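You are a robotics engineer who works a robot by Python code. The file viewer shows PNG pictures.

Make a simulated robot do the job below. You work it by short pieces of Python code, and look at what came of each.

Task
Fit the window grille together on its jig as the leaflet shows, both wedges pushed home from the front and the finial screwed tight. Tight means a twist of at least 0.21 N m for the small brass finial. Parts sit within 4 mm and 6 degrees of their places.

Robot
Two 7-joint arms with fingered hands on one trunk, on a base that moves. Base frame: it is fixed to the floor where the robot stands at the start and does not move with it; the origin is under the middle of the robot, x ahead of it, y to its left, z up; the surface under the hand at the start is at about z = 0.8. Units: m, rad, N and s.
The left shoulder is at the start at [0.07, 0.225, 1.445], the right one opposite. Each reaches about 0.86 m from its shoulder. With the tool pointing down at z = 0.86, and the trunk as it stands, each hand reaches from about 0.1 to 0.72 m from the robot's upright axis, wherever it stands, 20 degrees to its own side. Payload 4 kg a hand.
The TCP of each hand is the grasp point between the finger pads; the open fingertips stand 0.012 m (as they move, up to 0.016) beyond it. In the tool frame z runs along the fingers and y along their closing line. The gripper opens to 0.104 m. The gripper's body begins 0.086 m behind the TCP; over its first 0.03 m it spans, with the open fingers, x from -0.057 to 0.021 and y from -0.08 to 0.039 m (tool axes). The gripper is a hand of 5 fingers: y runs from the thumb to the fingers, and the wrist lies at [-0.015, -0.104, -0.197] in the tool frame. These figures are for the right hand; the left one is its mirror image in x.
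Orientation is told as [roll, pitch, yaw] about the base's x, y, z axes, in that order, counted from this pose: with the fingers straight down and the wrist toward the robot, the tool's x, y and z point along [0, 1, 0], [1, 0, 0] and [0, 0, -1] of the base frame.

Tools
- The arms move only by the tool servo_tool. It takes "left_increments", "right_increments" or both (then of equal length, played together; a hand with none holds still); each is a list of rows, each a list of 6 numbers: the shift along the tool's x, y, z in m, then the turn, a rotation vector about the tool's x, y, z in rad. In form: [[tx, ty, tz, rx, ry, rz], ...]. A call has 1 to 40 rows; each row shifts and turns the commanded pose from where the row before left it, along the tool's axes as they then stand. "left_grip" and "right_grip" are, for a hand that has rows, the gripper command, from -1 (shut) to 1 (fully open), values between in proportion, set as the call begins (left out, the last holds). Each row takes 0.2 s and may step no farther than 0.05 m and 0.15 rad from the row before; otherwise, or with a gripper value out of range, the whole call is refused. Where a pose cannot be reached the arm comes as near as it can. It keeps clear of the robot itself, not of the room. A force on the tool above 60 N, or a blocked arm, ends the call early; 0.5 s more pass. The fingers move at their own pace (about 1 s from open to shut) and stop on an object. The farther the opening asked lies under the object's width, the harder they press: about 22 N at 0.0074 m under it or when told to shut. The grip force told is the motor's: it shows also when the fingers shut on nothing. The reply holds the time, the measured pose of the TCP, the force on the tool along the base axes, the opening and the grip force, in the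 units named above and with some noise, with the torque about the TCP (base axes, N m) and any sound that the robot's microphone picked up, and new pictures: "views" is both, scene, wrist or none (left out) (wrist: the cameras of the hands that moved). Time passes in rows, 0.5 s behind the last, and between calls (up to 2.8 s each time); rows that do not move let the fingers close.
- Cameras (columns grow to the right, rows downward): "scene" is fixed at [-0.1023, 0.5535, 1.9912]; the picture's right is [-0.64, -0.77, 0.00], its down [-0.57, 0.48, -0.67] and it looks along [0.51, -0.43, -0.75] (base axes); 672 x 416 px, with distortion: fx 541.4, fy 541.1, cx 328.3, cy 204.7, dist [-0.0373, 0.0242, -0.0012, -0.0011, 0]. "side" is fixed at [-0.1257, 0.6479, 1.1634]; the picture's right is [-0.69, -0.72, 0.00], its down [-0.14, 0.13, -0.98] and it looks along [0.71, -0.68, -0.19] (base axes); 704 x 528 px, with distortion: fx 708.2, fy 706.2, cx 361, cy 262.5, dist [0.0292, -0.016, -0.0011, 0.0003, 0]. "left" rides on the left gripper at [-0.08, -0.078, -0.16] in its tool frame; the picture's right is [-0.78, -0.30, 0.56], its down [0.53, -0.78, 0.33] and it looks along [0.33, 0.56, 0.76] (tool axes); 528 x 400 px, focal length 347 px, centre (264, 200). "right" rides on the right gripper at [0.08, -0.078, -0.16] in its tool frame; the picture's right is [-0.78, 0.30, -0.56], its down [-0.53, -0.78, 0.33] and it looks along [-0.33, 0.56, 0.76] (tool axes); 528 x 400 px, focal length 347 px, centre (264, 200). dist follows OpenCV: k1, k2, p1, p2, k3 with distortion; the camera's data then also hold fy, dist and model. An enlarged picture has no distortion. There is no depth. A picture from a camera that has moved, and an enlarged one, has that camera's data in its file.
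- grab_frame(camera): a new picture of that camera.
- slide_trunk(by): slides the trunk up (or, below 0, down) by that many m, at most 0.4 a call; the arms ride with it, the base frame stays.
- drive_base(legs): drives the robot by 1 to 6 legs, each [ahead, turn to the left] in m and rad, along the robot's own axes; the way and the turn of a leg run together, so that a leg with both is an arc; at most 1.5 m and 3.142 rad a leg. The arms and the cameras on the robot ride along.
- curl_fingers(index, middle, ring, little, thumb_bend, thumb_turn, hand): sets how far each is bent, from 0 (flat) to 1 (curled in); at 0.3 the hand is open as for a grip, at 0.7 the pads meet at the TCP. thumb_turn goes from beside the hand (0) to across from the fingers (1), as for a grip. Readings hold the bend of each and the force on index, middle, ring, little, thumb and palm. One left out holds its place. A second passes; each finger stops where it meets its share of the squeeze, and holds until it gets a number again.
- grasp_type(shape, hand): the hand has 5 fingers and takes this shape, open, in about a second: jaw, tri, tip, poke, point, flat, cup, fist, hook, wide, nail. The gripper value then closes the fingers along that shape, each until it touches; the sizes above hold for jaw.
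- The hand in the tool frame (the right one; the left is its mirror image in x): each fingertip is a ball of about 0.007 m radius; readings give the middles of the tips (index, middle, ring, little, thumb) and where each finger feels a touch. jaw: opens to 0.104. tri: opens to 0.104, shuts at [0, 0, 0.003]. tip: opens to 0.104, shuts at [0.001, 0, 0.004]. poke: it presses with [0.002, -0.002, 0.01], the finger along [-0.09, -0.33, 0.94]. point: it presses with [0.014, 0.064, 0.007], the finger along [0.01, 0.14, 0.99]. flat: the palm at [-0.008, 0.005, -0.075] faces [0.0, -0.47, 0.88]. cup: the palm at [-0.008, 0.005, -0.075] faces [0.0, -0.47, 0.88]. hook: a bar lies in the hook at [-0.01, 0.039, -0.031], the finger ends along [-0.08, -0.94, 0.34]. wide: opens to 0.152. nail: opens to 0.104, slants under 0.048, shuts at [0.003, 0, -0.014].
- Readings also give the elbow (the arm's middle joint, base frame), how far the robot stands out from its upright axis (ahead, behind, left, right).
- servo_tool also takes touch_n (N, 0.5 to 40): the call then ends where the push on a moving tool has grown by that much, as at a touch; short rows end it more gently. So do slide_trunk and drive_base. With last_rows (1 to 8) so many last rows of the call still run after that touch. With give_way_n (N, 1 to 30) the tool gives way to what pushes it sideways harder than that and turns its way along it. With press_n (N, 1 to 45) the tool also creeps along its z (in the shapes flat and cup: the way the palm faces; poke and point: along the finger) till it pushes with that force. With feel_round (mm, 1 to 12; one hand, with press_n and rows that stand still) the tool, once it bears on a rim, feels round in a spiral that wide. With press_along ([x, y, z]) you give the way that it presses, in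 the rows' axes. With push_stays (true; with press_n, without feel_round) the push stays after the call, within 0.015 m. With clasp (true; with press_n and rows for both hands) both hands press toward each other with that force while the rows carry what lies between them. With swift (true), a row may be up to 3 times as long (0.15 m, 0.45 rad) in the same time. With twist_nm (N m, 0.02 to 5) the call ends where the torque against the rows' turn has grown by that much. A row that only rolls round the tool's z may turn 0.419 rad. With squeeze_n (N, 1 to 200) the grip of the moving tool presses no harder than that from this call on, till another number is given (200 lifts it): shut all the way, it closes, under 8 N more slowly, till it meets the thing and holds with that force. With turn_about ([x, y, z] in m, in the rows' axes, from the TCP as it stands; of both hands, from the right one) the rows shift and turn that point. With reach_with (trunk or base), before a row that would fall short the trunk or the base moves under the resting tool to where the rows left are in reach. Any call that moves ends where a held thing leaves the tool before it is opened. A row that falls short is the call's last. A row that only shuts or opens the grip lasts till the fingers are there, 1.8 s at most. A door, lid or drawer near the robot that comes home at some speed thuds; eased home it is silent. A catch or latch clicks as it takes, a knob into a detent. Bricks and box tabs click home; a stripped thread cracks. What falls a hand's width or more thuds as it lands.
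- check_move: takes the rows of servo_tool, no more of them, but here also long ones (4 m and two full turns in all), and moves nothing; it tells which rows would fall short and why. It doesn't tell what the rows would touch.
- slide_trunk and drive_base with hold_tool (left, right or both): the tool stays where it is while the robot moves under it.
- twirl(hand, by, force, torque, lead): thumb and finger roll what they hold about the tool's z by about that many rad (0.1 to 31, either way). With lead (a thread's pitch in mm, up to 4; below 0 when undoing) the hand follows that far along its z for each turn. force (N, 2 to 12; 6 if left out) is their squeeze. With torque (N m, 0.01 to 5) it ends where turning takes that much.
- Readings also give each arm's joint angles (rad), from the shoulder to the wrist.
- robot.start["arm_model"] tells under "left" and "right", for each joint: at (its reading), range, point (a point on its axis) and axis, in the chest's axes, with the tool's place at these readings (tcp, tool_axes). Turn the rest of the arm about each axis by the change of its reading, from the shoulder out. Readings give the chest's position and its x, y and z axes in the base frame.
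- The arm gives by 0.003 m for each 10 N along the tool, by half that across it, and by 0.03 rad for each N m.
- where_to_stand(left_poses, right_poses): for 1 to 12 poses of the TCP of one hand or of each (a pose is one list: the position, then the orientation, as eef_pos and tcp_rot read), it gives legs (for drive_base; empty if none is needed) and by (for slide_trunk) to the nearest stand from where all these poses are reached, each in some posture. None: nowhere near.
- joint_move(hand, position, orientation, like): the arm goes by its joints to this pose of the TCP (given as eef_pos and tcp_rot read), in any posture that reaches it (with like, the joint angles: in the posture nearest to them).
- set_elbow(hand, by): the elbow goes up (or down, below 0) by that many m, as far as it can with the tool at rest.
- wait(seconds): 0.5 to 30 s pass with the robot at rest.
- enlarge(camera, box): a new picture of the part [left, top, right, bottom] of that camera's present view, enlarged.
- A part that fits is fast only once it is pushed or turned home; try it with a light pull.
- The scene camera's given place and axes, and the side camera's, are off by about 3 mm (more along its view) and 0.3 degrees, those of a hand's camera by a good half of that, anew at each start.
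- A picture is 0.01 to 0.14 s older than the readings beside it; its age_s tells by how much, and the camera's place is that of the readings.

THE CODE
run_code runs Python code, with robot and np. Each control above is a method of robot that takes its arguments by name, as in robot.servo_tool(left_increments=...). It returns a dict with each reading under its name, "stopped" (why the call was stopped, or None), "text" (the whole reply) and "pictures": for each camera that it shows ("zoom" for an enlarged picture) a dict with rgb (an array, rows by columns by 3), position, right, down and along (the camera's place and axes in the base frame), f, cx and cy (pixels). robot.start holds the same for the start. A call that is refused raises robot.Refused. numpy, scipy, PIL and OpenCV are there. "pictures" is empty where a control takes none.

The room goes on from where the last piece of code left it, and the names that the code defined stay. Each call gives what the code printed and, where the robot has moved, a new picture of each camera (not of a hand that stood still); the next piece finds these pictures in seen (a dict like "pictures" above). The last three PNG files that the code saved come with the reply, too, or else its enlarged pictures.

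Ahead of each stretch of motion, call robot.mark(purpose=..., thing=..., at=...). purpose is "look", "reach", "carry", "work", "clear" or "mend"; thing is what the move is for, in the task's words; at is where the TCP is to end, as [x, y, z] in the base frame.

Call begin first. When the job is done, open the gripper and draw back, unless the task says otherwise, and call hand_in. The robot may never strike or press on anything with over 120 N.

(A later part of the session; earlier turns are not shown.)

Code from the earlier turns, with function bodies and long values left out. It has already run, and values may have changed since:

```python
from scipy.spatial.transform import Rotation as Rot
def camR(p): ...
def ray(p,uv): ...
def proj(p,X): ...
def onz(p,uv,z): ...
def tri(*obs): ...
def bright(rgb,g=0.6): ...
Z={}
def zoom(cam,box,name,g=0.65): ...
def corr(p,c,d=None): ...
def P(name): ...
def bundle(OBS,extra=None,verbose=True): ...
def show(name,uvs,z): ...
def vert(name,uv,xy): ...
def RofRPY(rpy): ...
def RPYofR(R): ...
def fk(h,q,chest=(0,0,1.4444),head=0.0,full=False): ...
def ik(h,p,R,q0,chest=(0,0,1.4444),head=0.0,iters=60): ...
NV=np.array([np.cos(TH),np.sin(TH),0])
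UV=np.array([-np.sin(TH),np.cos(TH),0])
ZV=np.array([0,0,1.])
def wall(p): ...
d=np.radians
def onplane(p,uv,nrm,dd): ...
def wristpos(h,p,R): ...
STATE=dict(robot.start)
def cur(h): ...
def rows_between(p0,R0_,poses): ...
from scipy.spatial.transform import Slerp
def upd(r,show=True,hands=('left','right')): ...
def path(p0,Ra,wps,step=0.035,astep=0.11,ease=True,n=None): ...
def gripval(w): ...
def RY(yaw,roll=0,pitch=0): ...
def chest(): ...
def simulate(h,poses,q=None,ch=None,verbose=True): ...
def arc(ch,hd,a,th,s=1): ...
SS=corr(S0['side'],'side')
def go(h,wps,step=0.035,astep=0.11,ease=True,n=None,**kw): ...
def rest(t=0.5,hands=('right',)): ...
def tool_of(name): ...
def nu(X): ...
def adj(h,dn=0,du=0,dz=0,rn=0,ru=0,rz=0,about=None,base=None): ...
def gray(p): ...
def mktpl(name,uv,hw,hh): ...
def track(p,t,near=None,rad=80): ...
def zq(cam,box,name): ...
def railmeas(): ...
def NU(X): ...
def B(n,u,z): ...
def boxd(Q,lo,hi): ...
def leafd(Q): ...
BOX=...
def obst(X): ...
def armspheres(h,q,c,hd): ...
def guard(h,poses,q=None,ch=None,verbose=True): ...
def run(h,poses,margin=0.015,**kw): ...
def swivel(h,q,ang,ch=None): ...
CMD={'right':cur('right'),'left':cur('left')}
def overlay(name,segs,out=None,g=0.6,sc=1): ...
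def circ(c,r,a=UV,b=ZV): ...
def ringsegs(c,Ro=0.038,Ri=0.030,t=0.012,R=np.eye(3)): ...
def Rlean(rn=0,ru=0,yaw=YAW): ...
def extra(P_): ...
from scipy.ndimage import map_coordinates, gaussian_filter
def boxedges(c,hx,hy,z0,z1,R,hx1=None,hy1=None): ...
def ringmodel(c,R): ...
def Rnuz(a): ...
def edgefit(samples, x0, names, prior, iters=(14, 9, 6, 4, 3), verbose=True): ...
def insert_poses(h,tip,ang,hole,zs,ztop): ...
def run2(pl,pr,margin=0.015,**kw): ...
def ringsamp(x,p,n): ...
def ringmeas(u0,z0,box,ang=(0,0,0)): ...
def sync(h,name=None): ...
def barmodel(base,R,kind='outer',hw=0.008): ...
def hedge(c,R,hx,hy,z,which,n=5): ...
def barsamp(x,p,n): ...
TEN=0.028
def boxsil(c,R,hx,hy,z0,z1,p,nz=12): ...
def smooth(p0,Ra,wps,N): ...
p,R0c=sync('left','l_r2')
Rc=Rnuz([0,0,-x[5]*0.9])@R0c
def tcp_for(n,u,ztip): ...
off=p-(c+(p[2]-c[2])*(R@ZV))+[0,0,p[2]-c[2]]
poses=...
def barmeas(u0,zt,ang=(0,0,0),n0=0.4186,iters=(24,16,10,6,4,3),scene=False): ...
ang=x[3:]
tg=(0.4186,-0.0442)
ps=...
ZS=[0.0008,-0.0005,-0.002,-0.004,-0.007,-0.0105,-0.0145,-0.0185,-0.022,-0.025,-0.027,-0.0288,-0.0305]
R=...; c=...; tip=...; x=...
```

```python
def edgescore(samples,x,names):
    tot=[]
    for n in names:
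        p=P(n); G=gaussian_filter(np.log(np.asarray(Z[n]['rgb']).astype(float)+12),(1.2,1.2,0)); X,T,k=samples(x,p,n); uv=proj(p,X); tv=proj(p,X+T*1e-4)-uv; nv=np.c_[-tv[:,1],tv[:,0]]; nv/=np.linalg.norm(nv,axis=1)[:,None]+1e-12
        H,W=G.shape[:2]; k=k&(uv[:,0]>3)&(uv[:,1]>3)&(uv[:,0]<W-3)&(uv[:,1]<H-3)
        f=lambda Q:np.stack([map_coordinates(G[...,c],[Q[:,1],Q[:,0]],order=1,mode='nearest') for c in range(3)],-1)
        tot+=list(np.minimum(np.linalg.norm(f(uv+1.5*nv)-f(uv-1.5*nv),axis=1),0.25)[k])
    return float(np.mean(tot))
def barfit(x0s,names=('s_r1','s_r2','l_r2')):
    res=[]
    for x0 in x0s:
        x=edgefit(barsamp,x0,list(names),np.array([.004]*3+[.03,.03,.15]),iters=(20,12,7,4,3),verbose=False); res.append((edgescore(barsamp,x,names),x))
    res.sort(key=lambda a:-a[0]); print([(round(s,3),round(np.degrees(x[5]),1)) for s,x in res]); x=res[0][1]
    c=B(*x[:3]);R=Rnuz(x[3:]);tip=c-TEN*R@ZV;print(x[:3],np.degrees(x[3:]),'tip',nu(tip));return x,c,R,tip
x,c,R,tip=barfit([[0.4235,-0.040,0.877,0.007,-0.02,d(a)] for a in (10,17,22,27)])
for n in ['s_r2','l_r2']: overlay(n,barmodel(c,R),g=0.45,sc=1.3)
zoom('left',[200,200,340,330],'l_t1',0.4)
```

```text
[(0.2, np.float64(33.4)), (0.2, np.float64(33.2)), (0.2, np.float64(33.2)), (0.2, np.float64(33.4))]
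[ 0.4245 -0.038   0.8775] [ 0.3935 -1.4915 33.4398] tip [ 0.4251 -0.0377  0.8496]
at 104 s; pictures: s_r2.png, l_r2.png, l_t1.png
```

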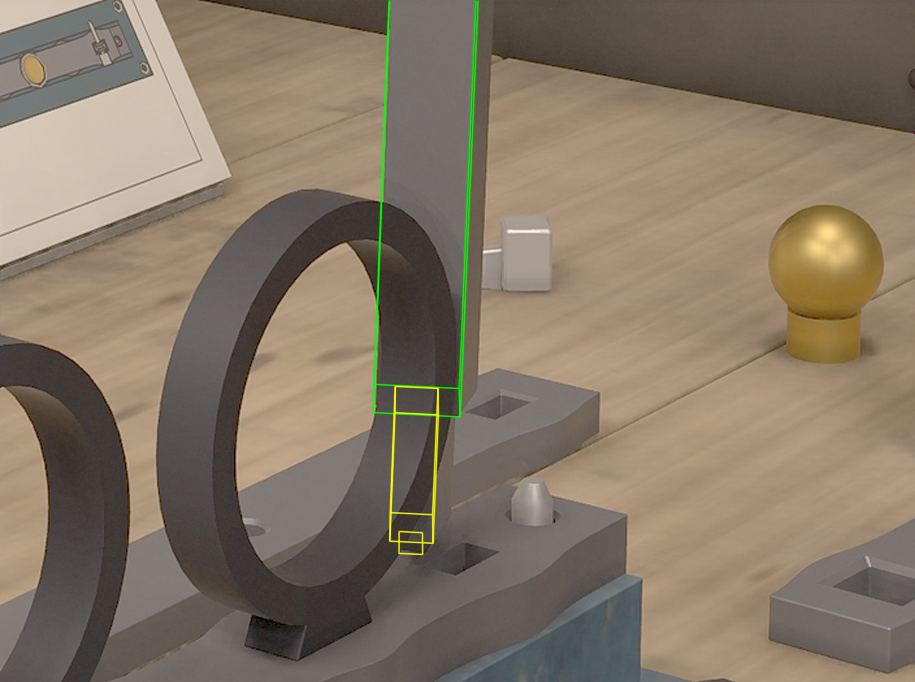

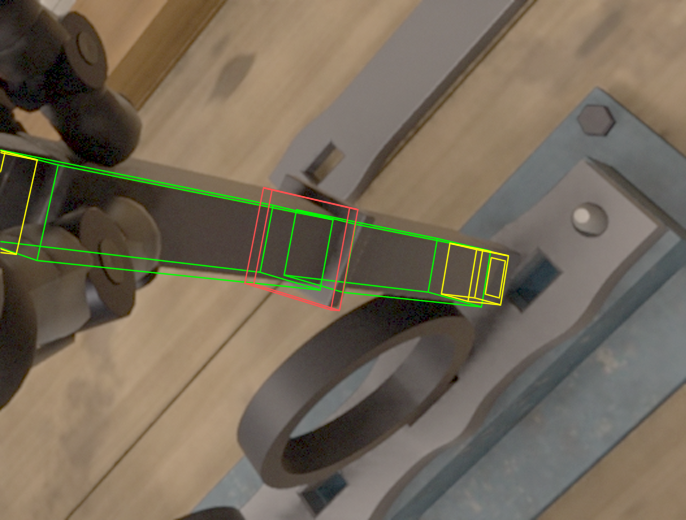

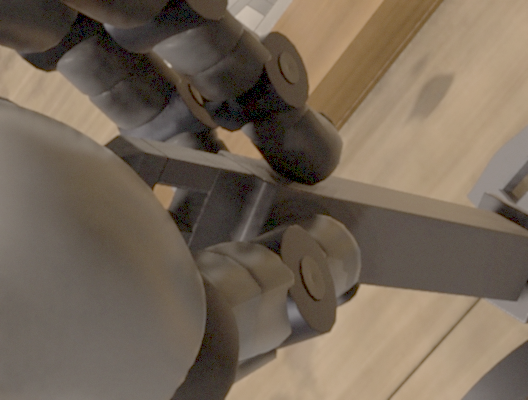

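```python
def barfit(x0s,names=('s_r1','s_r2','l_r2'),iters=(7,5,4,3)):
    res=[]
    for x0 in x0s:
        x=edgefit(barsamp,x0,list(names),np.array([.004]*3+[.03,.03,.1]),iters=iters,verbose=False); res.append((edgescore(barsamp,x,names),x))
    res.sort(key=lambda a:-a[0]); print([(round(s,3),round(float(np.degrees(x[5])),1)) for s,x in res]); x=res[0][1]
    c=B(*x[:3]);R=Rnuz(x[3:]);tip=c-TEN*R@ZV;print(x[:3],np.degrees(x[3:]),'tip',nu(tip));return x,c,R,tip
x,c,R,tip=barfit([[n0,u0,0.8765,0.005,-0.03,d(22)] for n0,u0 in ((0.4245,-0.040),(0.426,-0.041),(0.427,-0.0425),(0.4255,-0.042))])
for n in ['s_r1','s_r2','l_r2']: overlay(n,barmodel(c,R),g=0.45,sc=1.3)
print(STATE['left_joint angles'])
```

```text
[(0.217, 20.4), (0.217, 20.4), (0.217, 20.4), (0.217, 20.4)]
[ 0.4242 -0.0408  0.877 ] [ 0.5745 -1.3395 20.4108] tip [ 0.4248 -0.0404  0.849 ]
[0.3, 0.188, -0.988, 2.03, -0.255, -1.705, 0.754]
at 104 s; pictures: s_r1.png, s_r2.png, l_r2.png
```

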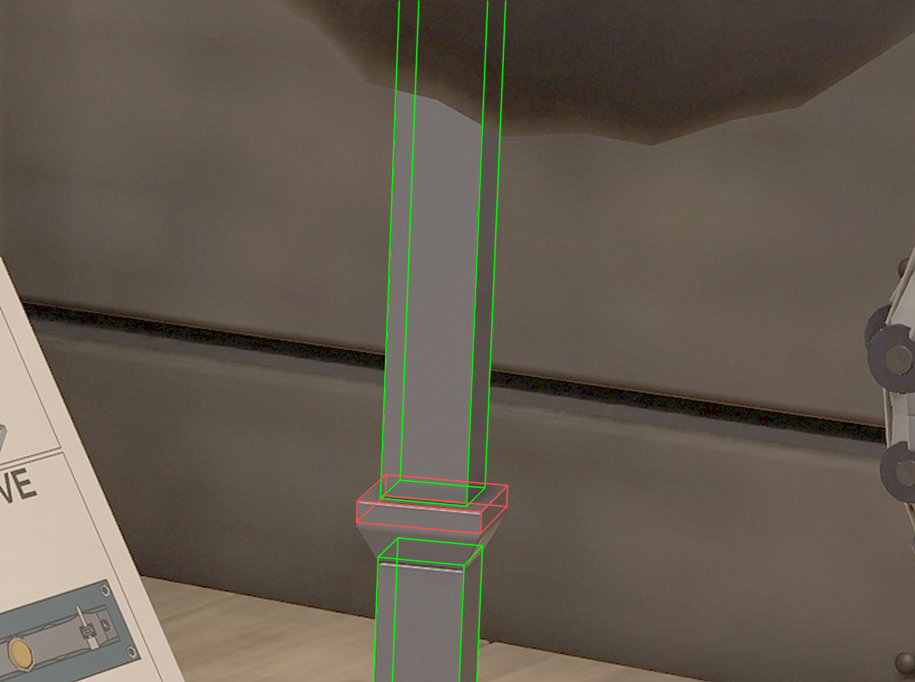

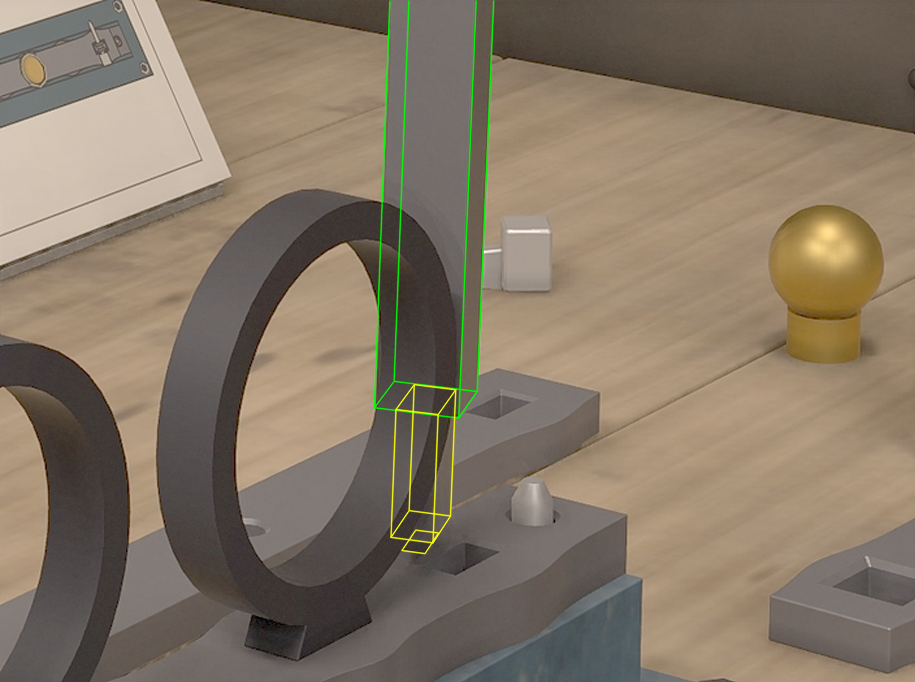

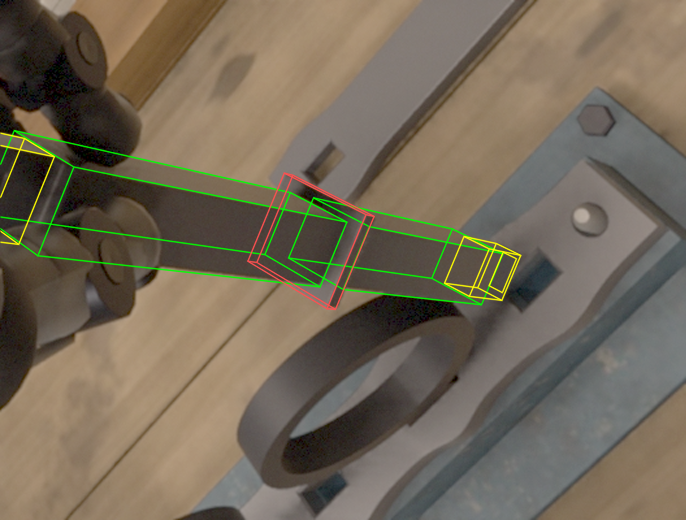

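```python
robot.mark(purpose='mend',thing='outer bar',at=B(0.42,-0.046,1.028).tolist())
sync('left','l_r2')
ang=x[3:];tg=(0.4186,-0.0447);ps=[]
for f in (0.15,0.4,0.65,0.87,1.0):
    ps+=insert_poses('left',tip,ang*f,(tip@NV+(tg[0]-tip@NV)*f,tip@UV+(tg[1]-tip@UV)*min(1,1.5*f)),[0.0024],0.8466)
r=run('left',ps,still=1)
def barpics(u0,zt,n0=0.4186):
    uv=proj(SS,B(n0,u0,zt+0.04))[0]; zq('side',[uv[0]-65,uv[1]-52,uv[0]+65,uv[1]+52],'s_r2')
    uv=proj(SS,B(n0,u0,zt+0.15))[0]; zq('side',[uv[0]-65,uv[1]-52,uv[0]+65,uv[1]+52],'s_r1'); zq('left',[250,210,470,370],'l_r2')
def barmeas(u0,zt,n0=0.4186,yaws=(-8,0,8)):
    barpics(u0,zt,n0)
    o=barfit([[n0+a,u0+b,zt+TEN,b/0.18*0.7,-a/0.18*0.7,d(y)] for a,b in((0,0),(.003,.003),(-.003,-.003),(.003,-.003),(-.003,.003)) for y in yaws],iters=(12,8,5,4,3))
    print('tcp',nu(tool_of('l_r2')[0]),STATE['left_fingertips'],STATE['left_finger forces']); return o
x,c,R,tip=barmeas(-0.044,0.849)
for n in ['s_r1','s_r2','l_r2']: overlay(n,barmodel(c,R),g=0.5)
```

```text
guard left {} ikerr 0.0000 jointmargin 0.33 q [ 0.34  0.32 -0.98  2.09  0.01 -1.5   0.53] elb [0.192 0.315 1.151]
t 105.2 stopped None
left p [0.4182, 0.0146, 1.0577] rpy° [8.82, -0.63, -27.79] F [-0.3, 0.5, -4.5] T [-0.02, 0.02, 0.03] w 0.006 g 15.3 elb [0.1905, 0.3147, 1.1473] wall 0.795
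  >> left joints allow a turn about the tool's z of: [4.189, -1.222] | stops so far: 1
[(0.218, -21.5), (0.218, -21.5), (0.218, -21.5), (0.218, -21.5), (0.143, -20.6), (0.143, -20.6), (0.142, -20.6), (0.141, -20.5), (0.136, -20.9), (0.131, -20.5), (0.13, -20.5), (0.092, 19.1), (0.088, 12.4), (0.087, 12.5), (0.086, 13.8)]
[ 0.41   -0.0436  0.8775] [ -0.1476   2.1892 -21.4708] tip [ 0.409  -0.0435  0.8495]
tcp [ 0.4165 -0.0473  1.0588] [[-0.0087, 0.0066, 0.0027], [0.0048, 0.0102, 0.0027], [0.0253, -0.0042, -0.0665], [0.0372, -0.0059, -0.0707], [0.0013, -0.0143, 0.0024]] [6.3, 17.6, 0.1, 0.0, 14.8, 0.1]
at 105 s; pictures: scene, left, side, s_r1.png, s_r2.png, l_r2.png
```

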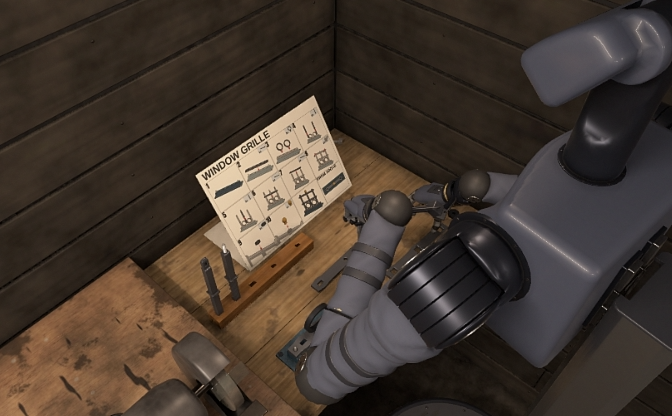

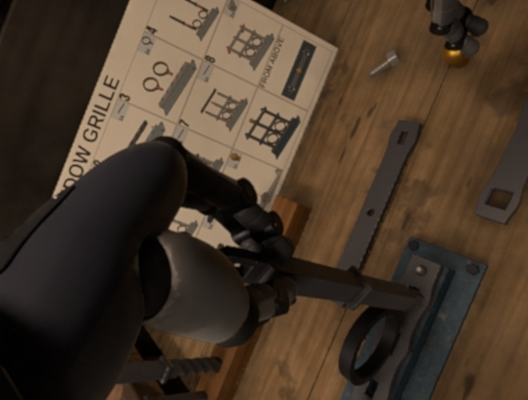

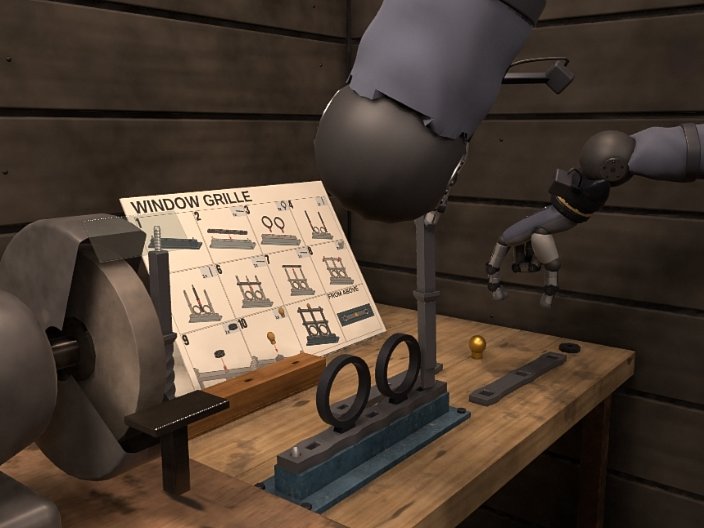

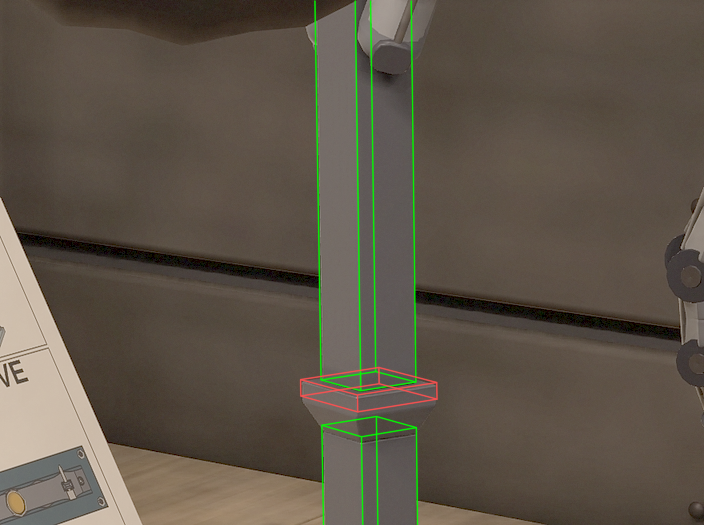

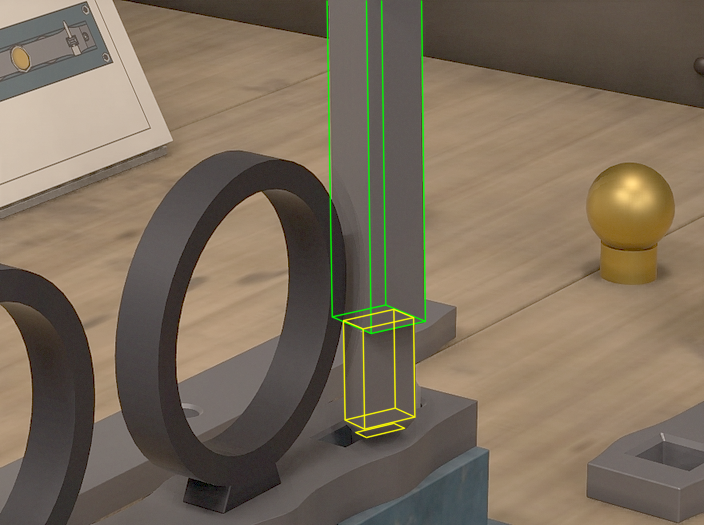

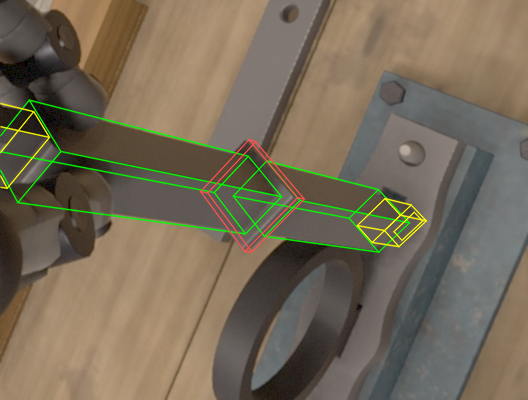

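```python
sync('left','l_r2')
ang=x[3:];tg=(0.4186,-0.0447);ps=[]
for f in (0.12,0.35,0.6,0.83,0.96,1.0):
    ps+=insert_poses('left',tip,ang*f,(tip@NV+(tg[0]-tip@NV)*f,tip@UV+(tg[1]-tip@UV)*min(1,2*f)),[0.0026],0.8466)
r=run('left',ps,still=2,squeeze_n=12)
for i in range(3):
    x,c,R,tip=barmeas(-0.044,0.849)
    if i<2: upd(robot.wait(seconds=0.5),False)
for n in ['s_r1','s_r2','l_r2']: overlay(n,barmodel(c,R),g=0.5)
```

```text
guard left {} ikerr 0.0000 jointmargin 0.31 q [ 0.29  0.18 -1.    2.02 -0.29 -1.7   0.78] elb [0.18  0.267 1.136]
t 106.8 stopped None
left p [0.4228, 0.014, 1.0569] rpy° [10.08, -2.41, -6.76] F [0.1, 0.0, -4.6] T [-0.02, -0.04, -0.02] w 0.006 g 11.8 elb [0.1815, 0.2648, 1.1327] wall 0.747
  >> left joints allow a turn about the tool's z of: [4.363, -0.698] | stops so far: 1
[(0.21, 10.2), (0.21, 10.2), (0.21, 10.2), (0.21, 10.2), (0.209, 10.2), (0.209, 10.2), (0.126, 11.5), (0.126, 11.5), (0.125, 11.5), (0.124, 19.8), (0.122, 11.2), (0.122, 11.2), (0.122, 11.3), (0.121, 11.4), (0.104, -5.6)]
[ 0.4226 -0.0403  0.8758] [ 1.107  -0.8083 10.1981] tip [ 0.4229 -0.0398  0.8478]
tcp [ 0.4201 -0.0478  1.0583] [[-0.0083, 0.0062, 0.0019], [0.0088, 0.0099, 0.0046], [0.0253, -0.0042, -0.0665], [0.0372, -0.0059, -0.0707], [-0.0013, -0.0131, 0.0034]] [4.1, 11.2, 0.0, 0.1, 10.2, 0.0]
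[(0.21, 10.0), (0.21, 10.0), (0.21, 10.1), (0.21, 10.1), (0.21, 10.0), (0.21, 10.0), (0.21, 10.0), (0.21, 10.0), (0.125, 11.3), (0.123, 11.2), (0.123, 11.2), (0.123, 11.3), (0.123, 11.4), (0.122, 11.3), (0.114, 12.1)]
[ 0.4223 -0.0403  0.876 ] [ 1.2    -0.7586 10.0224] tip [ 0.4226 -0.0397  0.848 ]
tcp [ 0.42   -0.048   1.0586] [[-0.0083, 0.0062, 0.0019], [0.0088, 0.0099, 0.0046], [0.0253, -0.0042, -0.0665], [0.0372, -0.0059, -0.0707], [-0.0013, -0.0131, 0.0034]] [4.0, 11.1, 0.0, 0.1, 10.3, 0.0]
[(0.211, 10.2), (0.211, 10.1), (0.211, 10.2), (0.211, 10.2), (0.211, 10.2), (0.211, 10.2), (0.211, 10.2), (0.211, 10.2), (0.127, 11.7), (0.126, 11.6), (0.125, 19.3), (0.123, 11.5), (0.123, 11.3), (0.122, 11.4), (0.122, 11.2)]
[ 0.4224 -0.0404  0.876 ] [ 1.1617 -0.7912 10.169 ] tip [ 0.4227 -0.0398  0.8481]
tcp [ 0.42   -0.048   1.0586] [[-0.0083, 0.0062, 0.0019], [0.0088, 0.0099, 0.0046], [0.0253, -0.0042, -0.0665], [0.0372, -0.0059, -0.0707], [-0.0013, -0.0131, 0.0034]] [4.2, 11.2, 0.1, 0.0, 10.1, 0.1]
at 108 s; pictures: scene, left, side, s_r1.png, s_r2.png, l_r2.png
```

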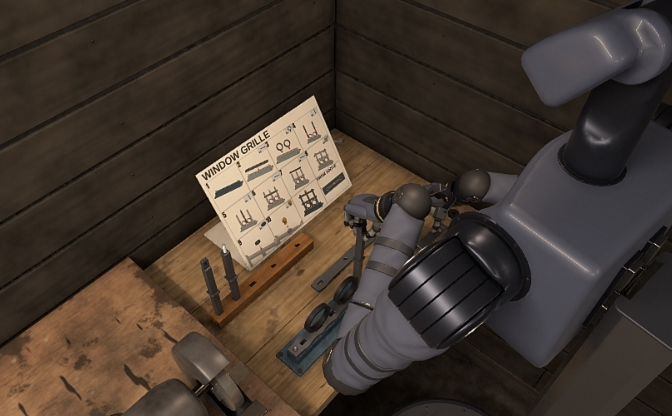

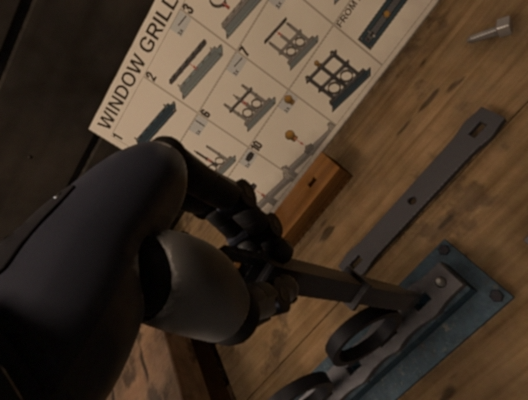

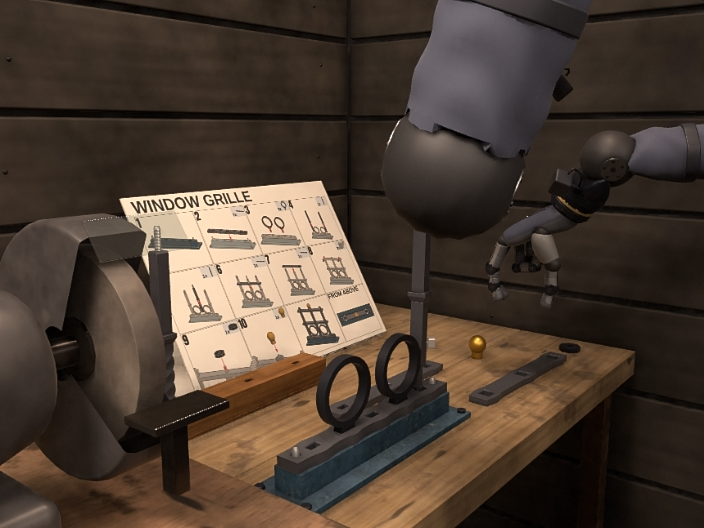

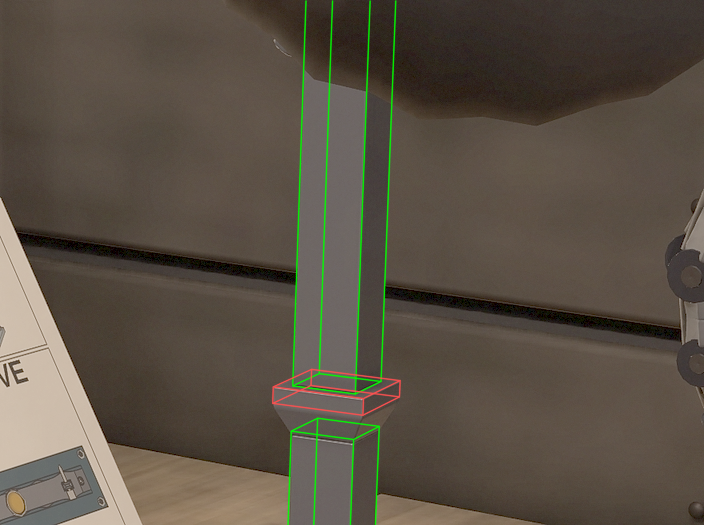

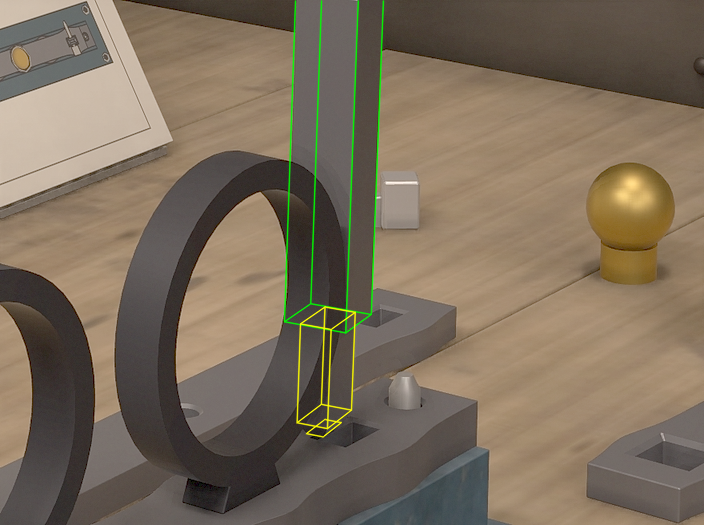

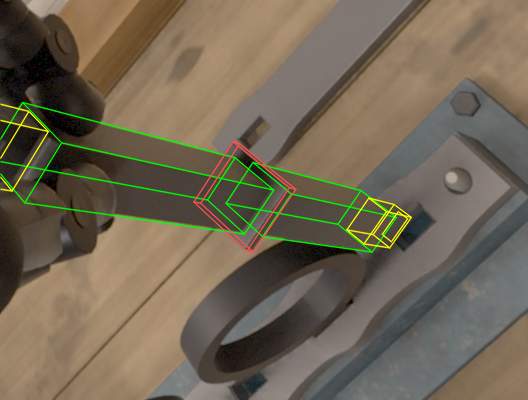

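```python
def fix(h,tip,ang,tg,zt,fs=(0.2,0.55,0.85,1.0),still=2,**kw):
    sync(h); ps=[]; z0=tip[2]-0.8466
    for f in fs: ps+=insert_poses(h,tip,ang*f,(tip@NV+(tg[0]-tip@NV)*f,tip@UV+(tg[1]-tip@UV)*f),[z0+(zt-z0)*f],0.8466)
    return run(h,ps,still=still,**kw)
r=fix('left',tip,x[3:]*[1.15,1,1],(0.4186,-0.045),0.002)
x,c,R,tip=barmeas(-0.044,0.8486)
if np.hypot(tip@NV-0.4186,tip@UV+0.0442)<0.0018 and abs(x[5])<d(5):
    sync('left')
    r=run('left',insert_poses('left',tip,x[3:]*[0,0,0.5],(0.4186*0.7+0.3*tip@NV,-0.0442*0.7+0.3*tip@UV),ZS,0.8466),touch_n=6)
    x,c,R,tip=barmeas(-0.044,sync('left')[0][2]-0.2105,yaws=(0,))
for n in ['s_r1','s_r2','l_r2']: overlay(n,barmodel(c,R),g=0.5)
```

```text
guard left {} ikerr 0.0001 jointmargin 0.33 q [ 0.3   0.26 -0.98  2.07 -0.16 -1.59  0.67] elb [0.181 0.293 1.141]
t 109.1 stopped None
left p [0.4202, 0.0129, 1.0588] rpy° [8.54, -2.18, -16.62] F [0.7, -0.9, -4.2] T [-0.05, -0.01, 0.0] w 0.0059 g 12.0 elb [0.1845, 0.292, 1.138] wall 0.774
  >> left joints allow a turn about the tool's z of: [4.363, -1.047] | stops so far: 1
[(0.2, -2.5), (0.2, -2.5), (0.199, -2.4), (0.199, -2.5), (0.199, -2.5), (0.199, -2.5), (0.199, -2.5), (0.199, -2.4), (0.199, -2.4), (0.199, -2.5), (0.199, -2.4), (0.199, -2.4), (0.122, -1.6), (0.121, -1.8), (0.094, 15.1)]
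[ 0.4201 -0.0423  0.8776] [ 0.5343 -0.8285 -2.4624] tip [ 0.4205 -0.042   0.8496]
tcp [ 0.4165 -0.0479  1.0589] [[-0.0083, 0.0062, 0.0019], [0.0086, 0.0104, 0.0045], [0.0253, -0.0042, -0.0665], [0.0372, -0.0059, -0.0707], [-0.0001, -0.0137, 0.0026]] [4.3, 12.0, 0.0, 0.0, 10.7, 0.1]
at 109 s; pictures: scene, left, side, s_r1.png, s_r2.png, l_r2.png
```

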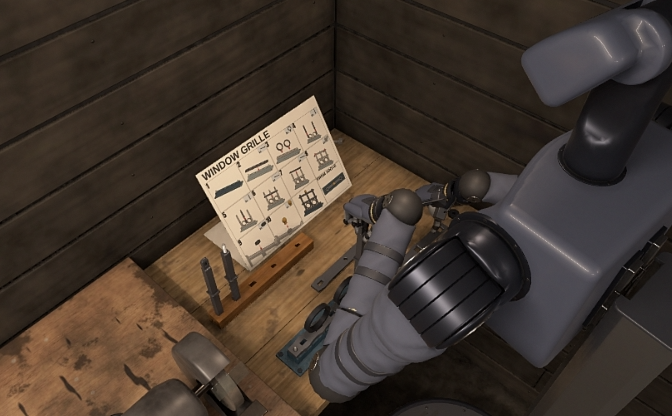

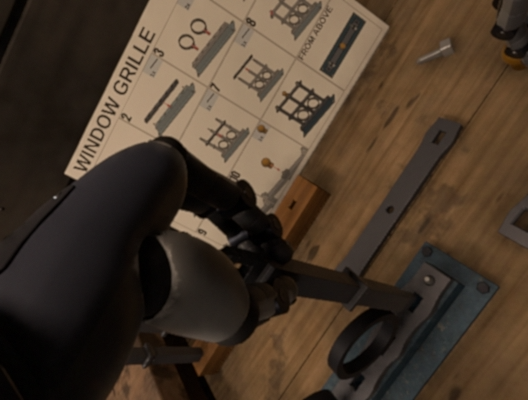

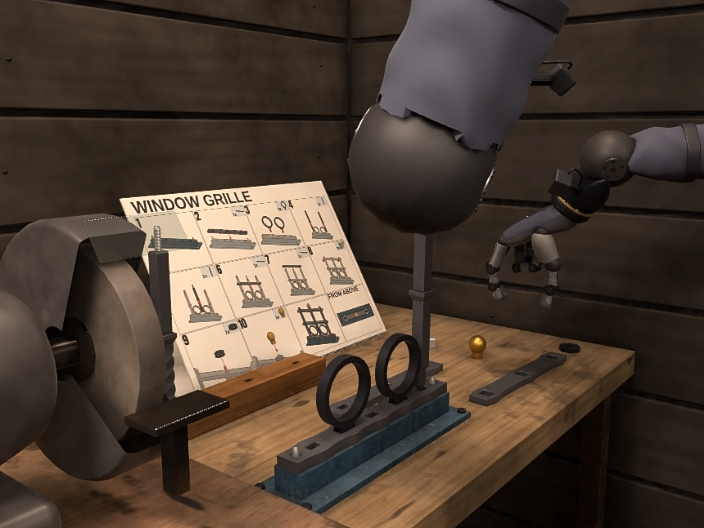

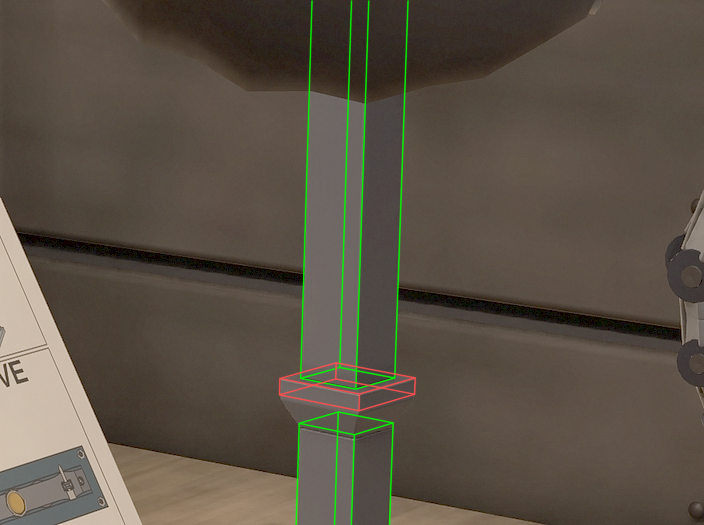

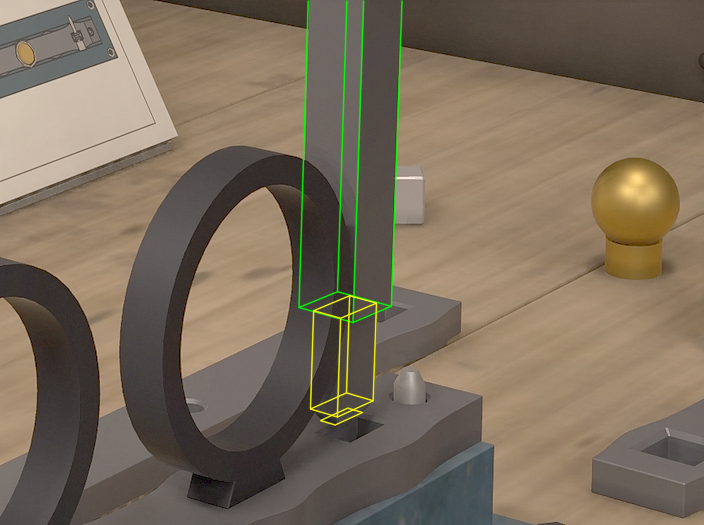

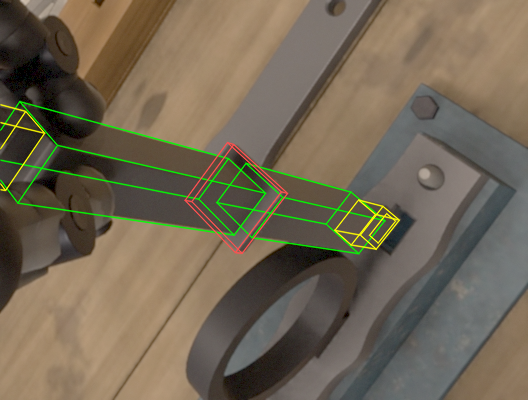

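```python
sync('left')
r=run('left',insert_poses('left',tip,x[3:]*[0,0,0.8],(0.4186,-0.0442),[0.0026,0.002,0.0015]+ZS,0.8466),touch_n=7)
x,c,R,tip=barmeas(-0.044,sync('left')[0][2]-0.2093,yaws=(0,))
for n in ['s_r1','s_r2','l_r2']: overlay(n,barmodel(c,R),g=0.5)
```

```text
guard left {'otherarm': (0.059, 'cam', 15)} ikerr 0.0000 jointmargin 0.39 q [ 0.27  0.26 -1.02  1.99 -0.22 -1.51  0.75] elb [0.17  0.293 1.138]
t 112.6 stopped None
left p [0.4176, 0.0109, 1.0271] rpy° [8.42, -2.46, -14.95] F [-0.4, -0.1, 2.5] T [0.03, -0.02, 0.02] w 0.008 g 11.8 elb [0.1698, 0.2938, 1.1366] wall 0.778
  >> left joints allow a turn about the tool's z of: [4.363, -0.873] | stops so far: 1
[(0.193, 1.7), (0.193, 1.7), (0.193, 1.7), (0.193, 1.7), (0.125, 1.4)]
[ 0.4181 -0.0436  0.847 ] [ 0.6109 -0.6267  1.657 ] tip [ 0.4184 -0.0433  0.819 ]
tcp [ 0.4156 -0.05    1.0283] [[-0.0079, 0.0064, 0.002], [0.0111, 0.0098, 0.0034], [0.0253, -0.0042, -0.0665], [0.0372, -0.0059, -0.0707], [0.0011, -0.0131, 0.0035]] [0.5, 10.1, 0.0, 0.1, 10.0, 0.0]
at 113 s; pictures: scene, left, side, s_r1.png, s_r2.png, l_r2.png
```

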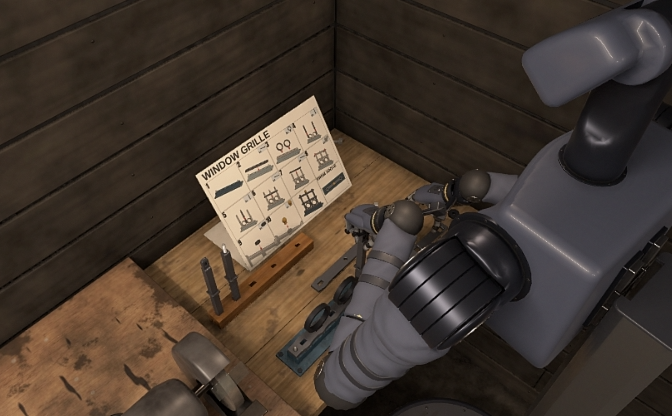

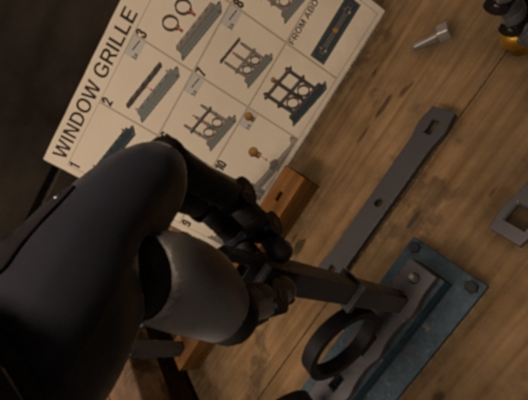

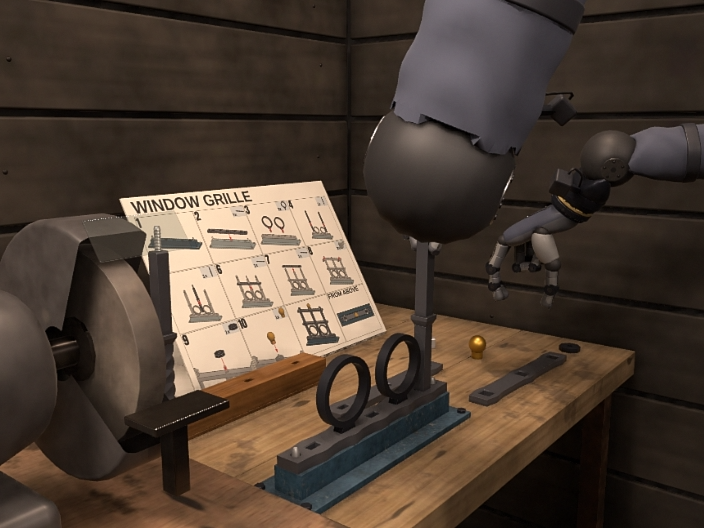

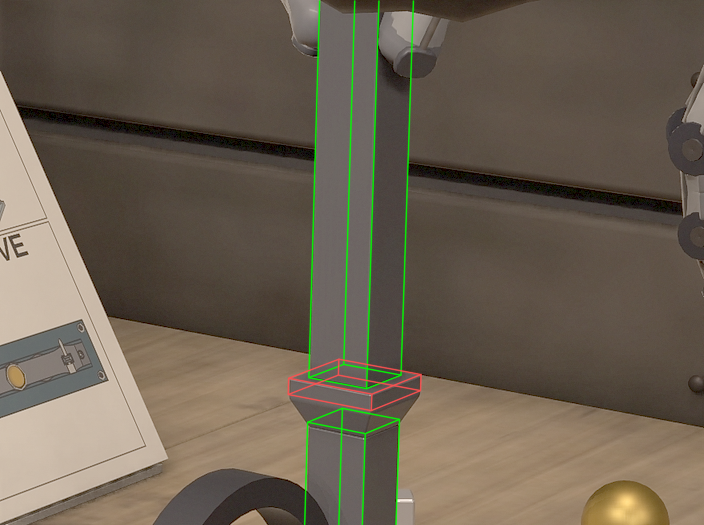

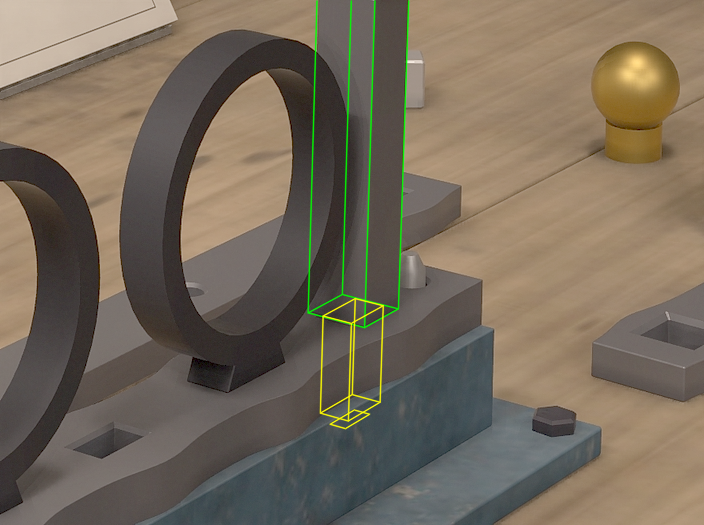

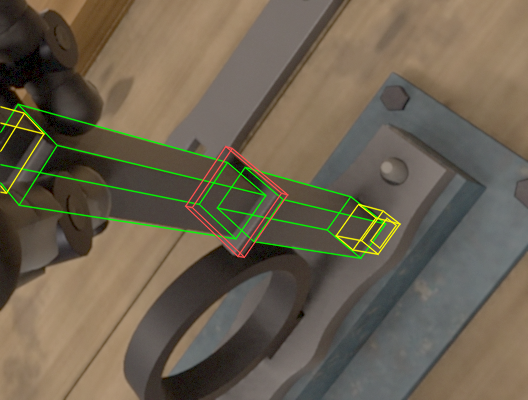

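```python
BOX['barR']=([0.405,-0.057,0.8],[0.432,-0.031,1.068]);BOX['rackbars']=([0.615,0.16,0.8],[0.645,0.245,1.06]);BOX.pop('rackrings')
bB=B(0.6288,0.2298,0.8378); R2=Rlean()
gB=B(0.6288+0.002,0.2298,1.016)
robot.mark(purpose='reach',thing='outer bar',at=gB.tolist())
p,R=sync('left')
pl=[(p,R),(p+[0,0,0.002],R)]+path(p+[0,0,0.002],R,[(p+[0,0,0.045],R),(B(0.46,0.01,1.098),Rlean(rn=6,yaw=-5)),(B(0.56,0.17,1.10),Rlean(rn=2,yaw=5))],step=0.035)
pl2=path(*pl[-1],[(B(0.615,0.222,1.088),R2),(gB+[0,0,0.06],R2),(gB+[0,0,0.035],R2)],step=0.03)
m,e,q=guard('left',pl); guard('left',pl2+path(*pl2[-1],[(gB,R2)]),q)
r=run('left',pl,grip=gripval(0.04))
r=upd(robot.grasp_type(shape='tip',hand='left'),hands=('left',)); print(STATE['left_fingertips'],STATE['left_bend'])
zoom('side',[130,110,330,260],'s_u1')
```

```text
guard left {} ikerr 0.0000 jointmargin 0.26 q [ 0.31  0.58 -0.37  2.    0.3  -1.49  0.59] elb [0.177 0.398 1.183]
guard left {'grinder': (0.037, 'fore', 10)} ikerr 0.0001 jointmargin 0.53 q [ 0.33  0.56 -0.32  1.57  0.34 -1.13  0.47] elb [0.185 0.394 1.183]
guard left {} ikerr 0.0000 jointmargin 0.26 q [ 0.31  0.58 -0.37  2.    0.3  -1.49  0.59] elb [0.177 0.398 1.183]
t 117.6 stopped None
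left p [0.5289, 0.2506, 1.0968] rpy° [2.18, 0.4, 4.98] F [0.4, -0.5, -0.1] T [0.0, -0.02, 0.02] w 0.0395 g 0.0 elb [0.1781, 0.3999, 1.1808] wall 0.881
  >> left joints allow a turn about the tool's z of: [3.84, -1.396] | stops so far: 1
t 118.5 stopped None
left p [0.529, 0.2508, 1.097] rpy° [2.29, 0.4, 4.98] F [0.2, -0.2, 0.4] T [-0.01, -0.02, -0.03] w 0.0958 g 0.0 elb [0.1781, 0.3999, 1.1808] wall 0.881
  >> stops so far: 1
[[-0.0008, 0.0554, 0.0028], [0.0086, -0.004, -0.0427], [0.0247, -0.007, -0.0547], [0.0372, -0.0079, -0.0623], [-0.0004, -0.0579, 0.0023]] [0.32, 0.91, 0.95, 0.96, 0.34, 1.0]
at 119 s; pictures: scene, left, side, s_u1.png
```

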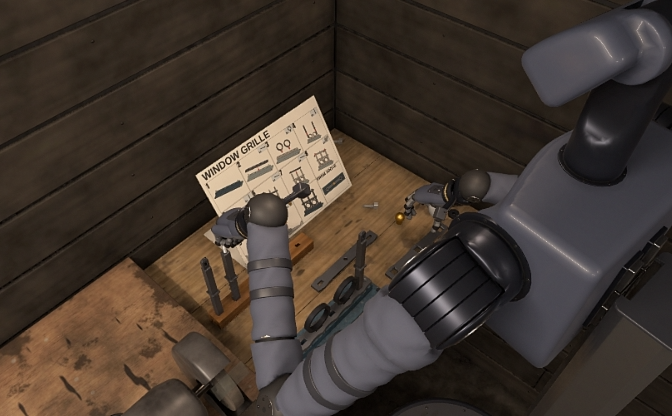

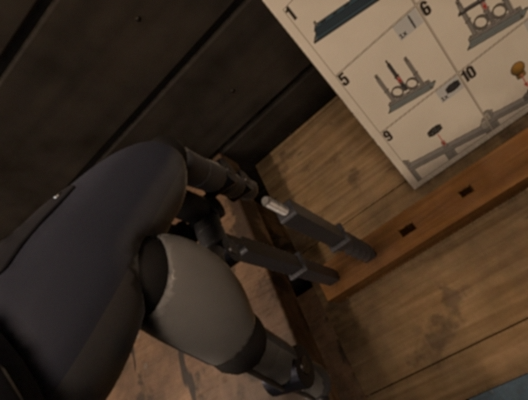

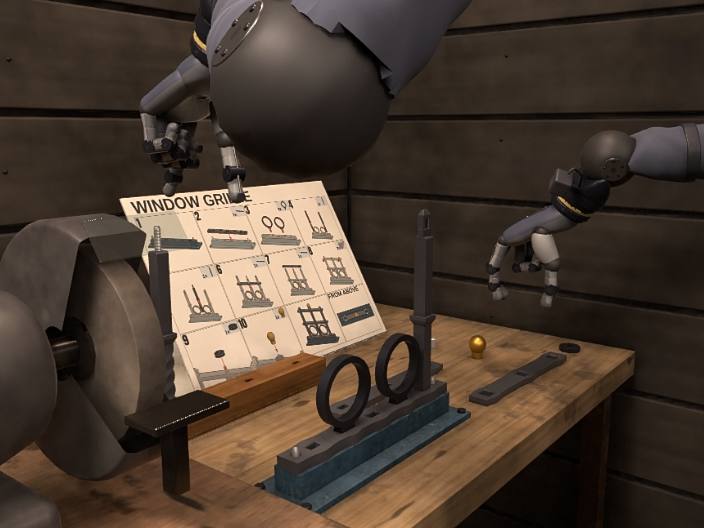

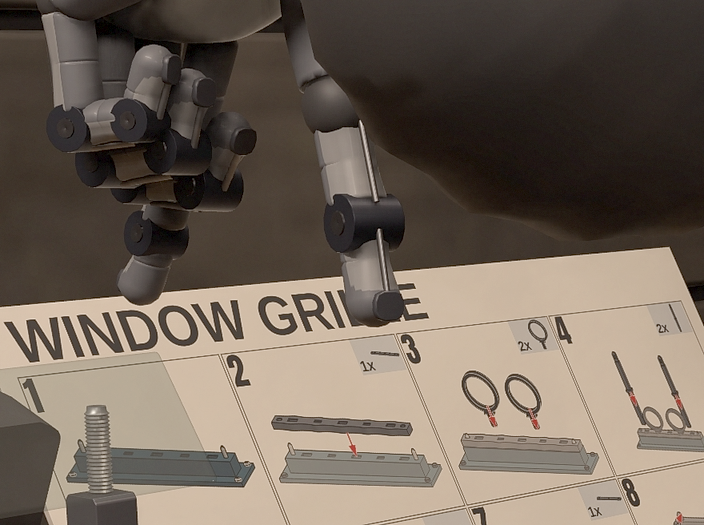

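```python
gB=B(0.6288+0.0012,0.2298,1.046)
robot.mark(purpose='reach',thing='outer bar',at=gB.tolist())
sync('left')
pl2=path(*CMD['left'],[(B(0.612,0.222,1.086),R2),(gB+[0,0,0.026],R2),(gB+[0,0,0.012],R2)],step=0.025)
m,e,q=guard('left',pl2)
test=path(gB,R2,[(gB+[0,0,0.042],R2),(B(0.52,0.19,1.10),R2),(B(0.42,0.157,1.095),R2),(B(0.42,0.157,1.056),R2)]); guard('left',test,q)
r=run('left',pl2,grip=gripval(0.034),still=2)
print(STATE['left_fingertips'])
zq('left',[200,190,400,340],'l_r2');zq('scene',[185,235,255,315],'c_r3');zq('left',[260,230,460,380],'l_r3')
print(nu(tool_of('l_r2')[0]))
for n in ['l_r2','c_r3']: overlay(n,barmodel(bB,np.eye(3)),g=0.5,sc=1.3)
```

```text
guard left {'grinder': (0.053, 'fore', 6)} ikerr 0.0000 jointmargin 0.53 q [ 0.36  0.59 -0.31  1.66  0.38 -1.25  0.48] elb [0.191 0.403 1.192]
guard left {'grinder': (0.054, 'fore', 0)} ikerr 0.0000 jointmargin 0.09 q [-0.13  0.62 -0.4   2.34  0.04 -1.46  0.83] elb [0.058 0.409 1.171]
guard left {'grinder': (0.053, 'fore', 6)} ikerr 0.0000 jointmargin 0.53 q [ 0.36  0.59 -0.31  1.66  0.38 -1.25  0.48] elb [0.191 0.403 1.192]
t 121.0 stopped None
left p [0.5878, 0.3215, 1.0582] rpy° [-0.11, 0.06, 8.48] F [0.3, -0.7, -0.1] T [0.01, -0.02, 0.03] w 0.0304 g 0.1 elb [0.192, 0.4028, 1.1908] wall 0.882
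  >> left joints allow a turn about the tool's z of: [2.269, -2.618] | stops so far: 1
[[-0.0011, 0.024, 0.0038], [0.0083, -0.0031, -0.0474], [0.0247, -0.007, -0.0547], [0.036, -0.0075, -0.062], [0.0, -0.0247, 0.0037]]
[0.6295 0.2311 1.0574]
at 121 s; pictures: scene, left, side, l_r2.png, c_r3.png
```

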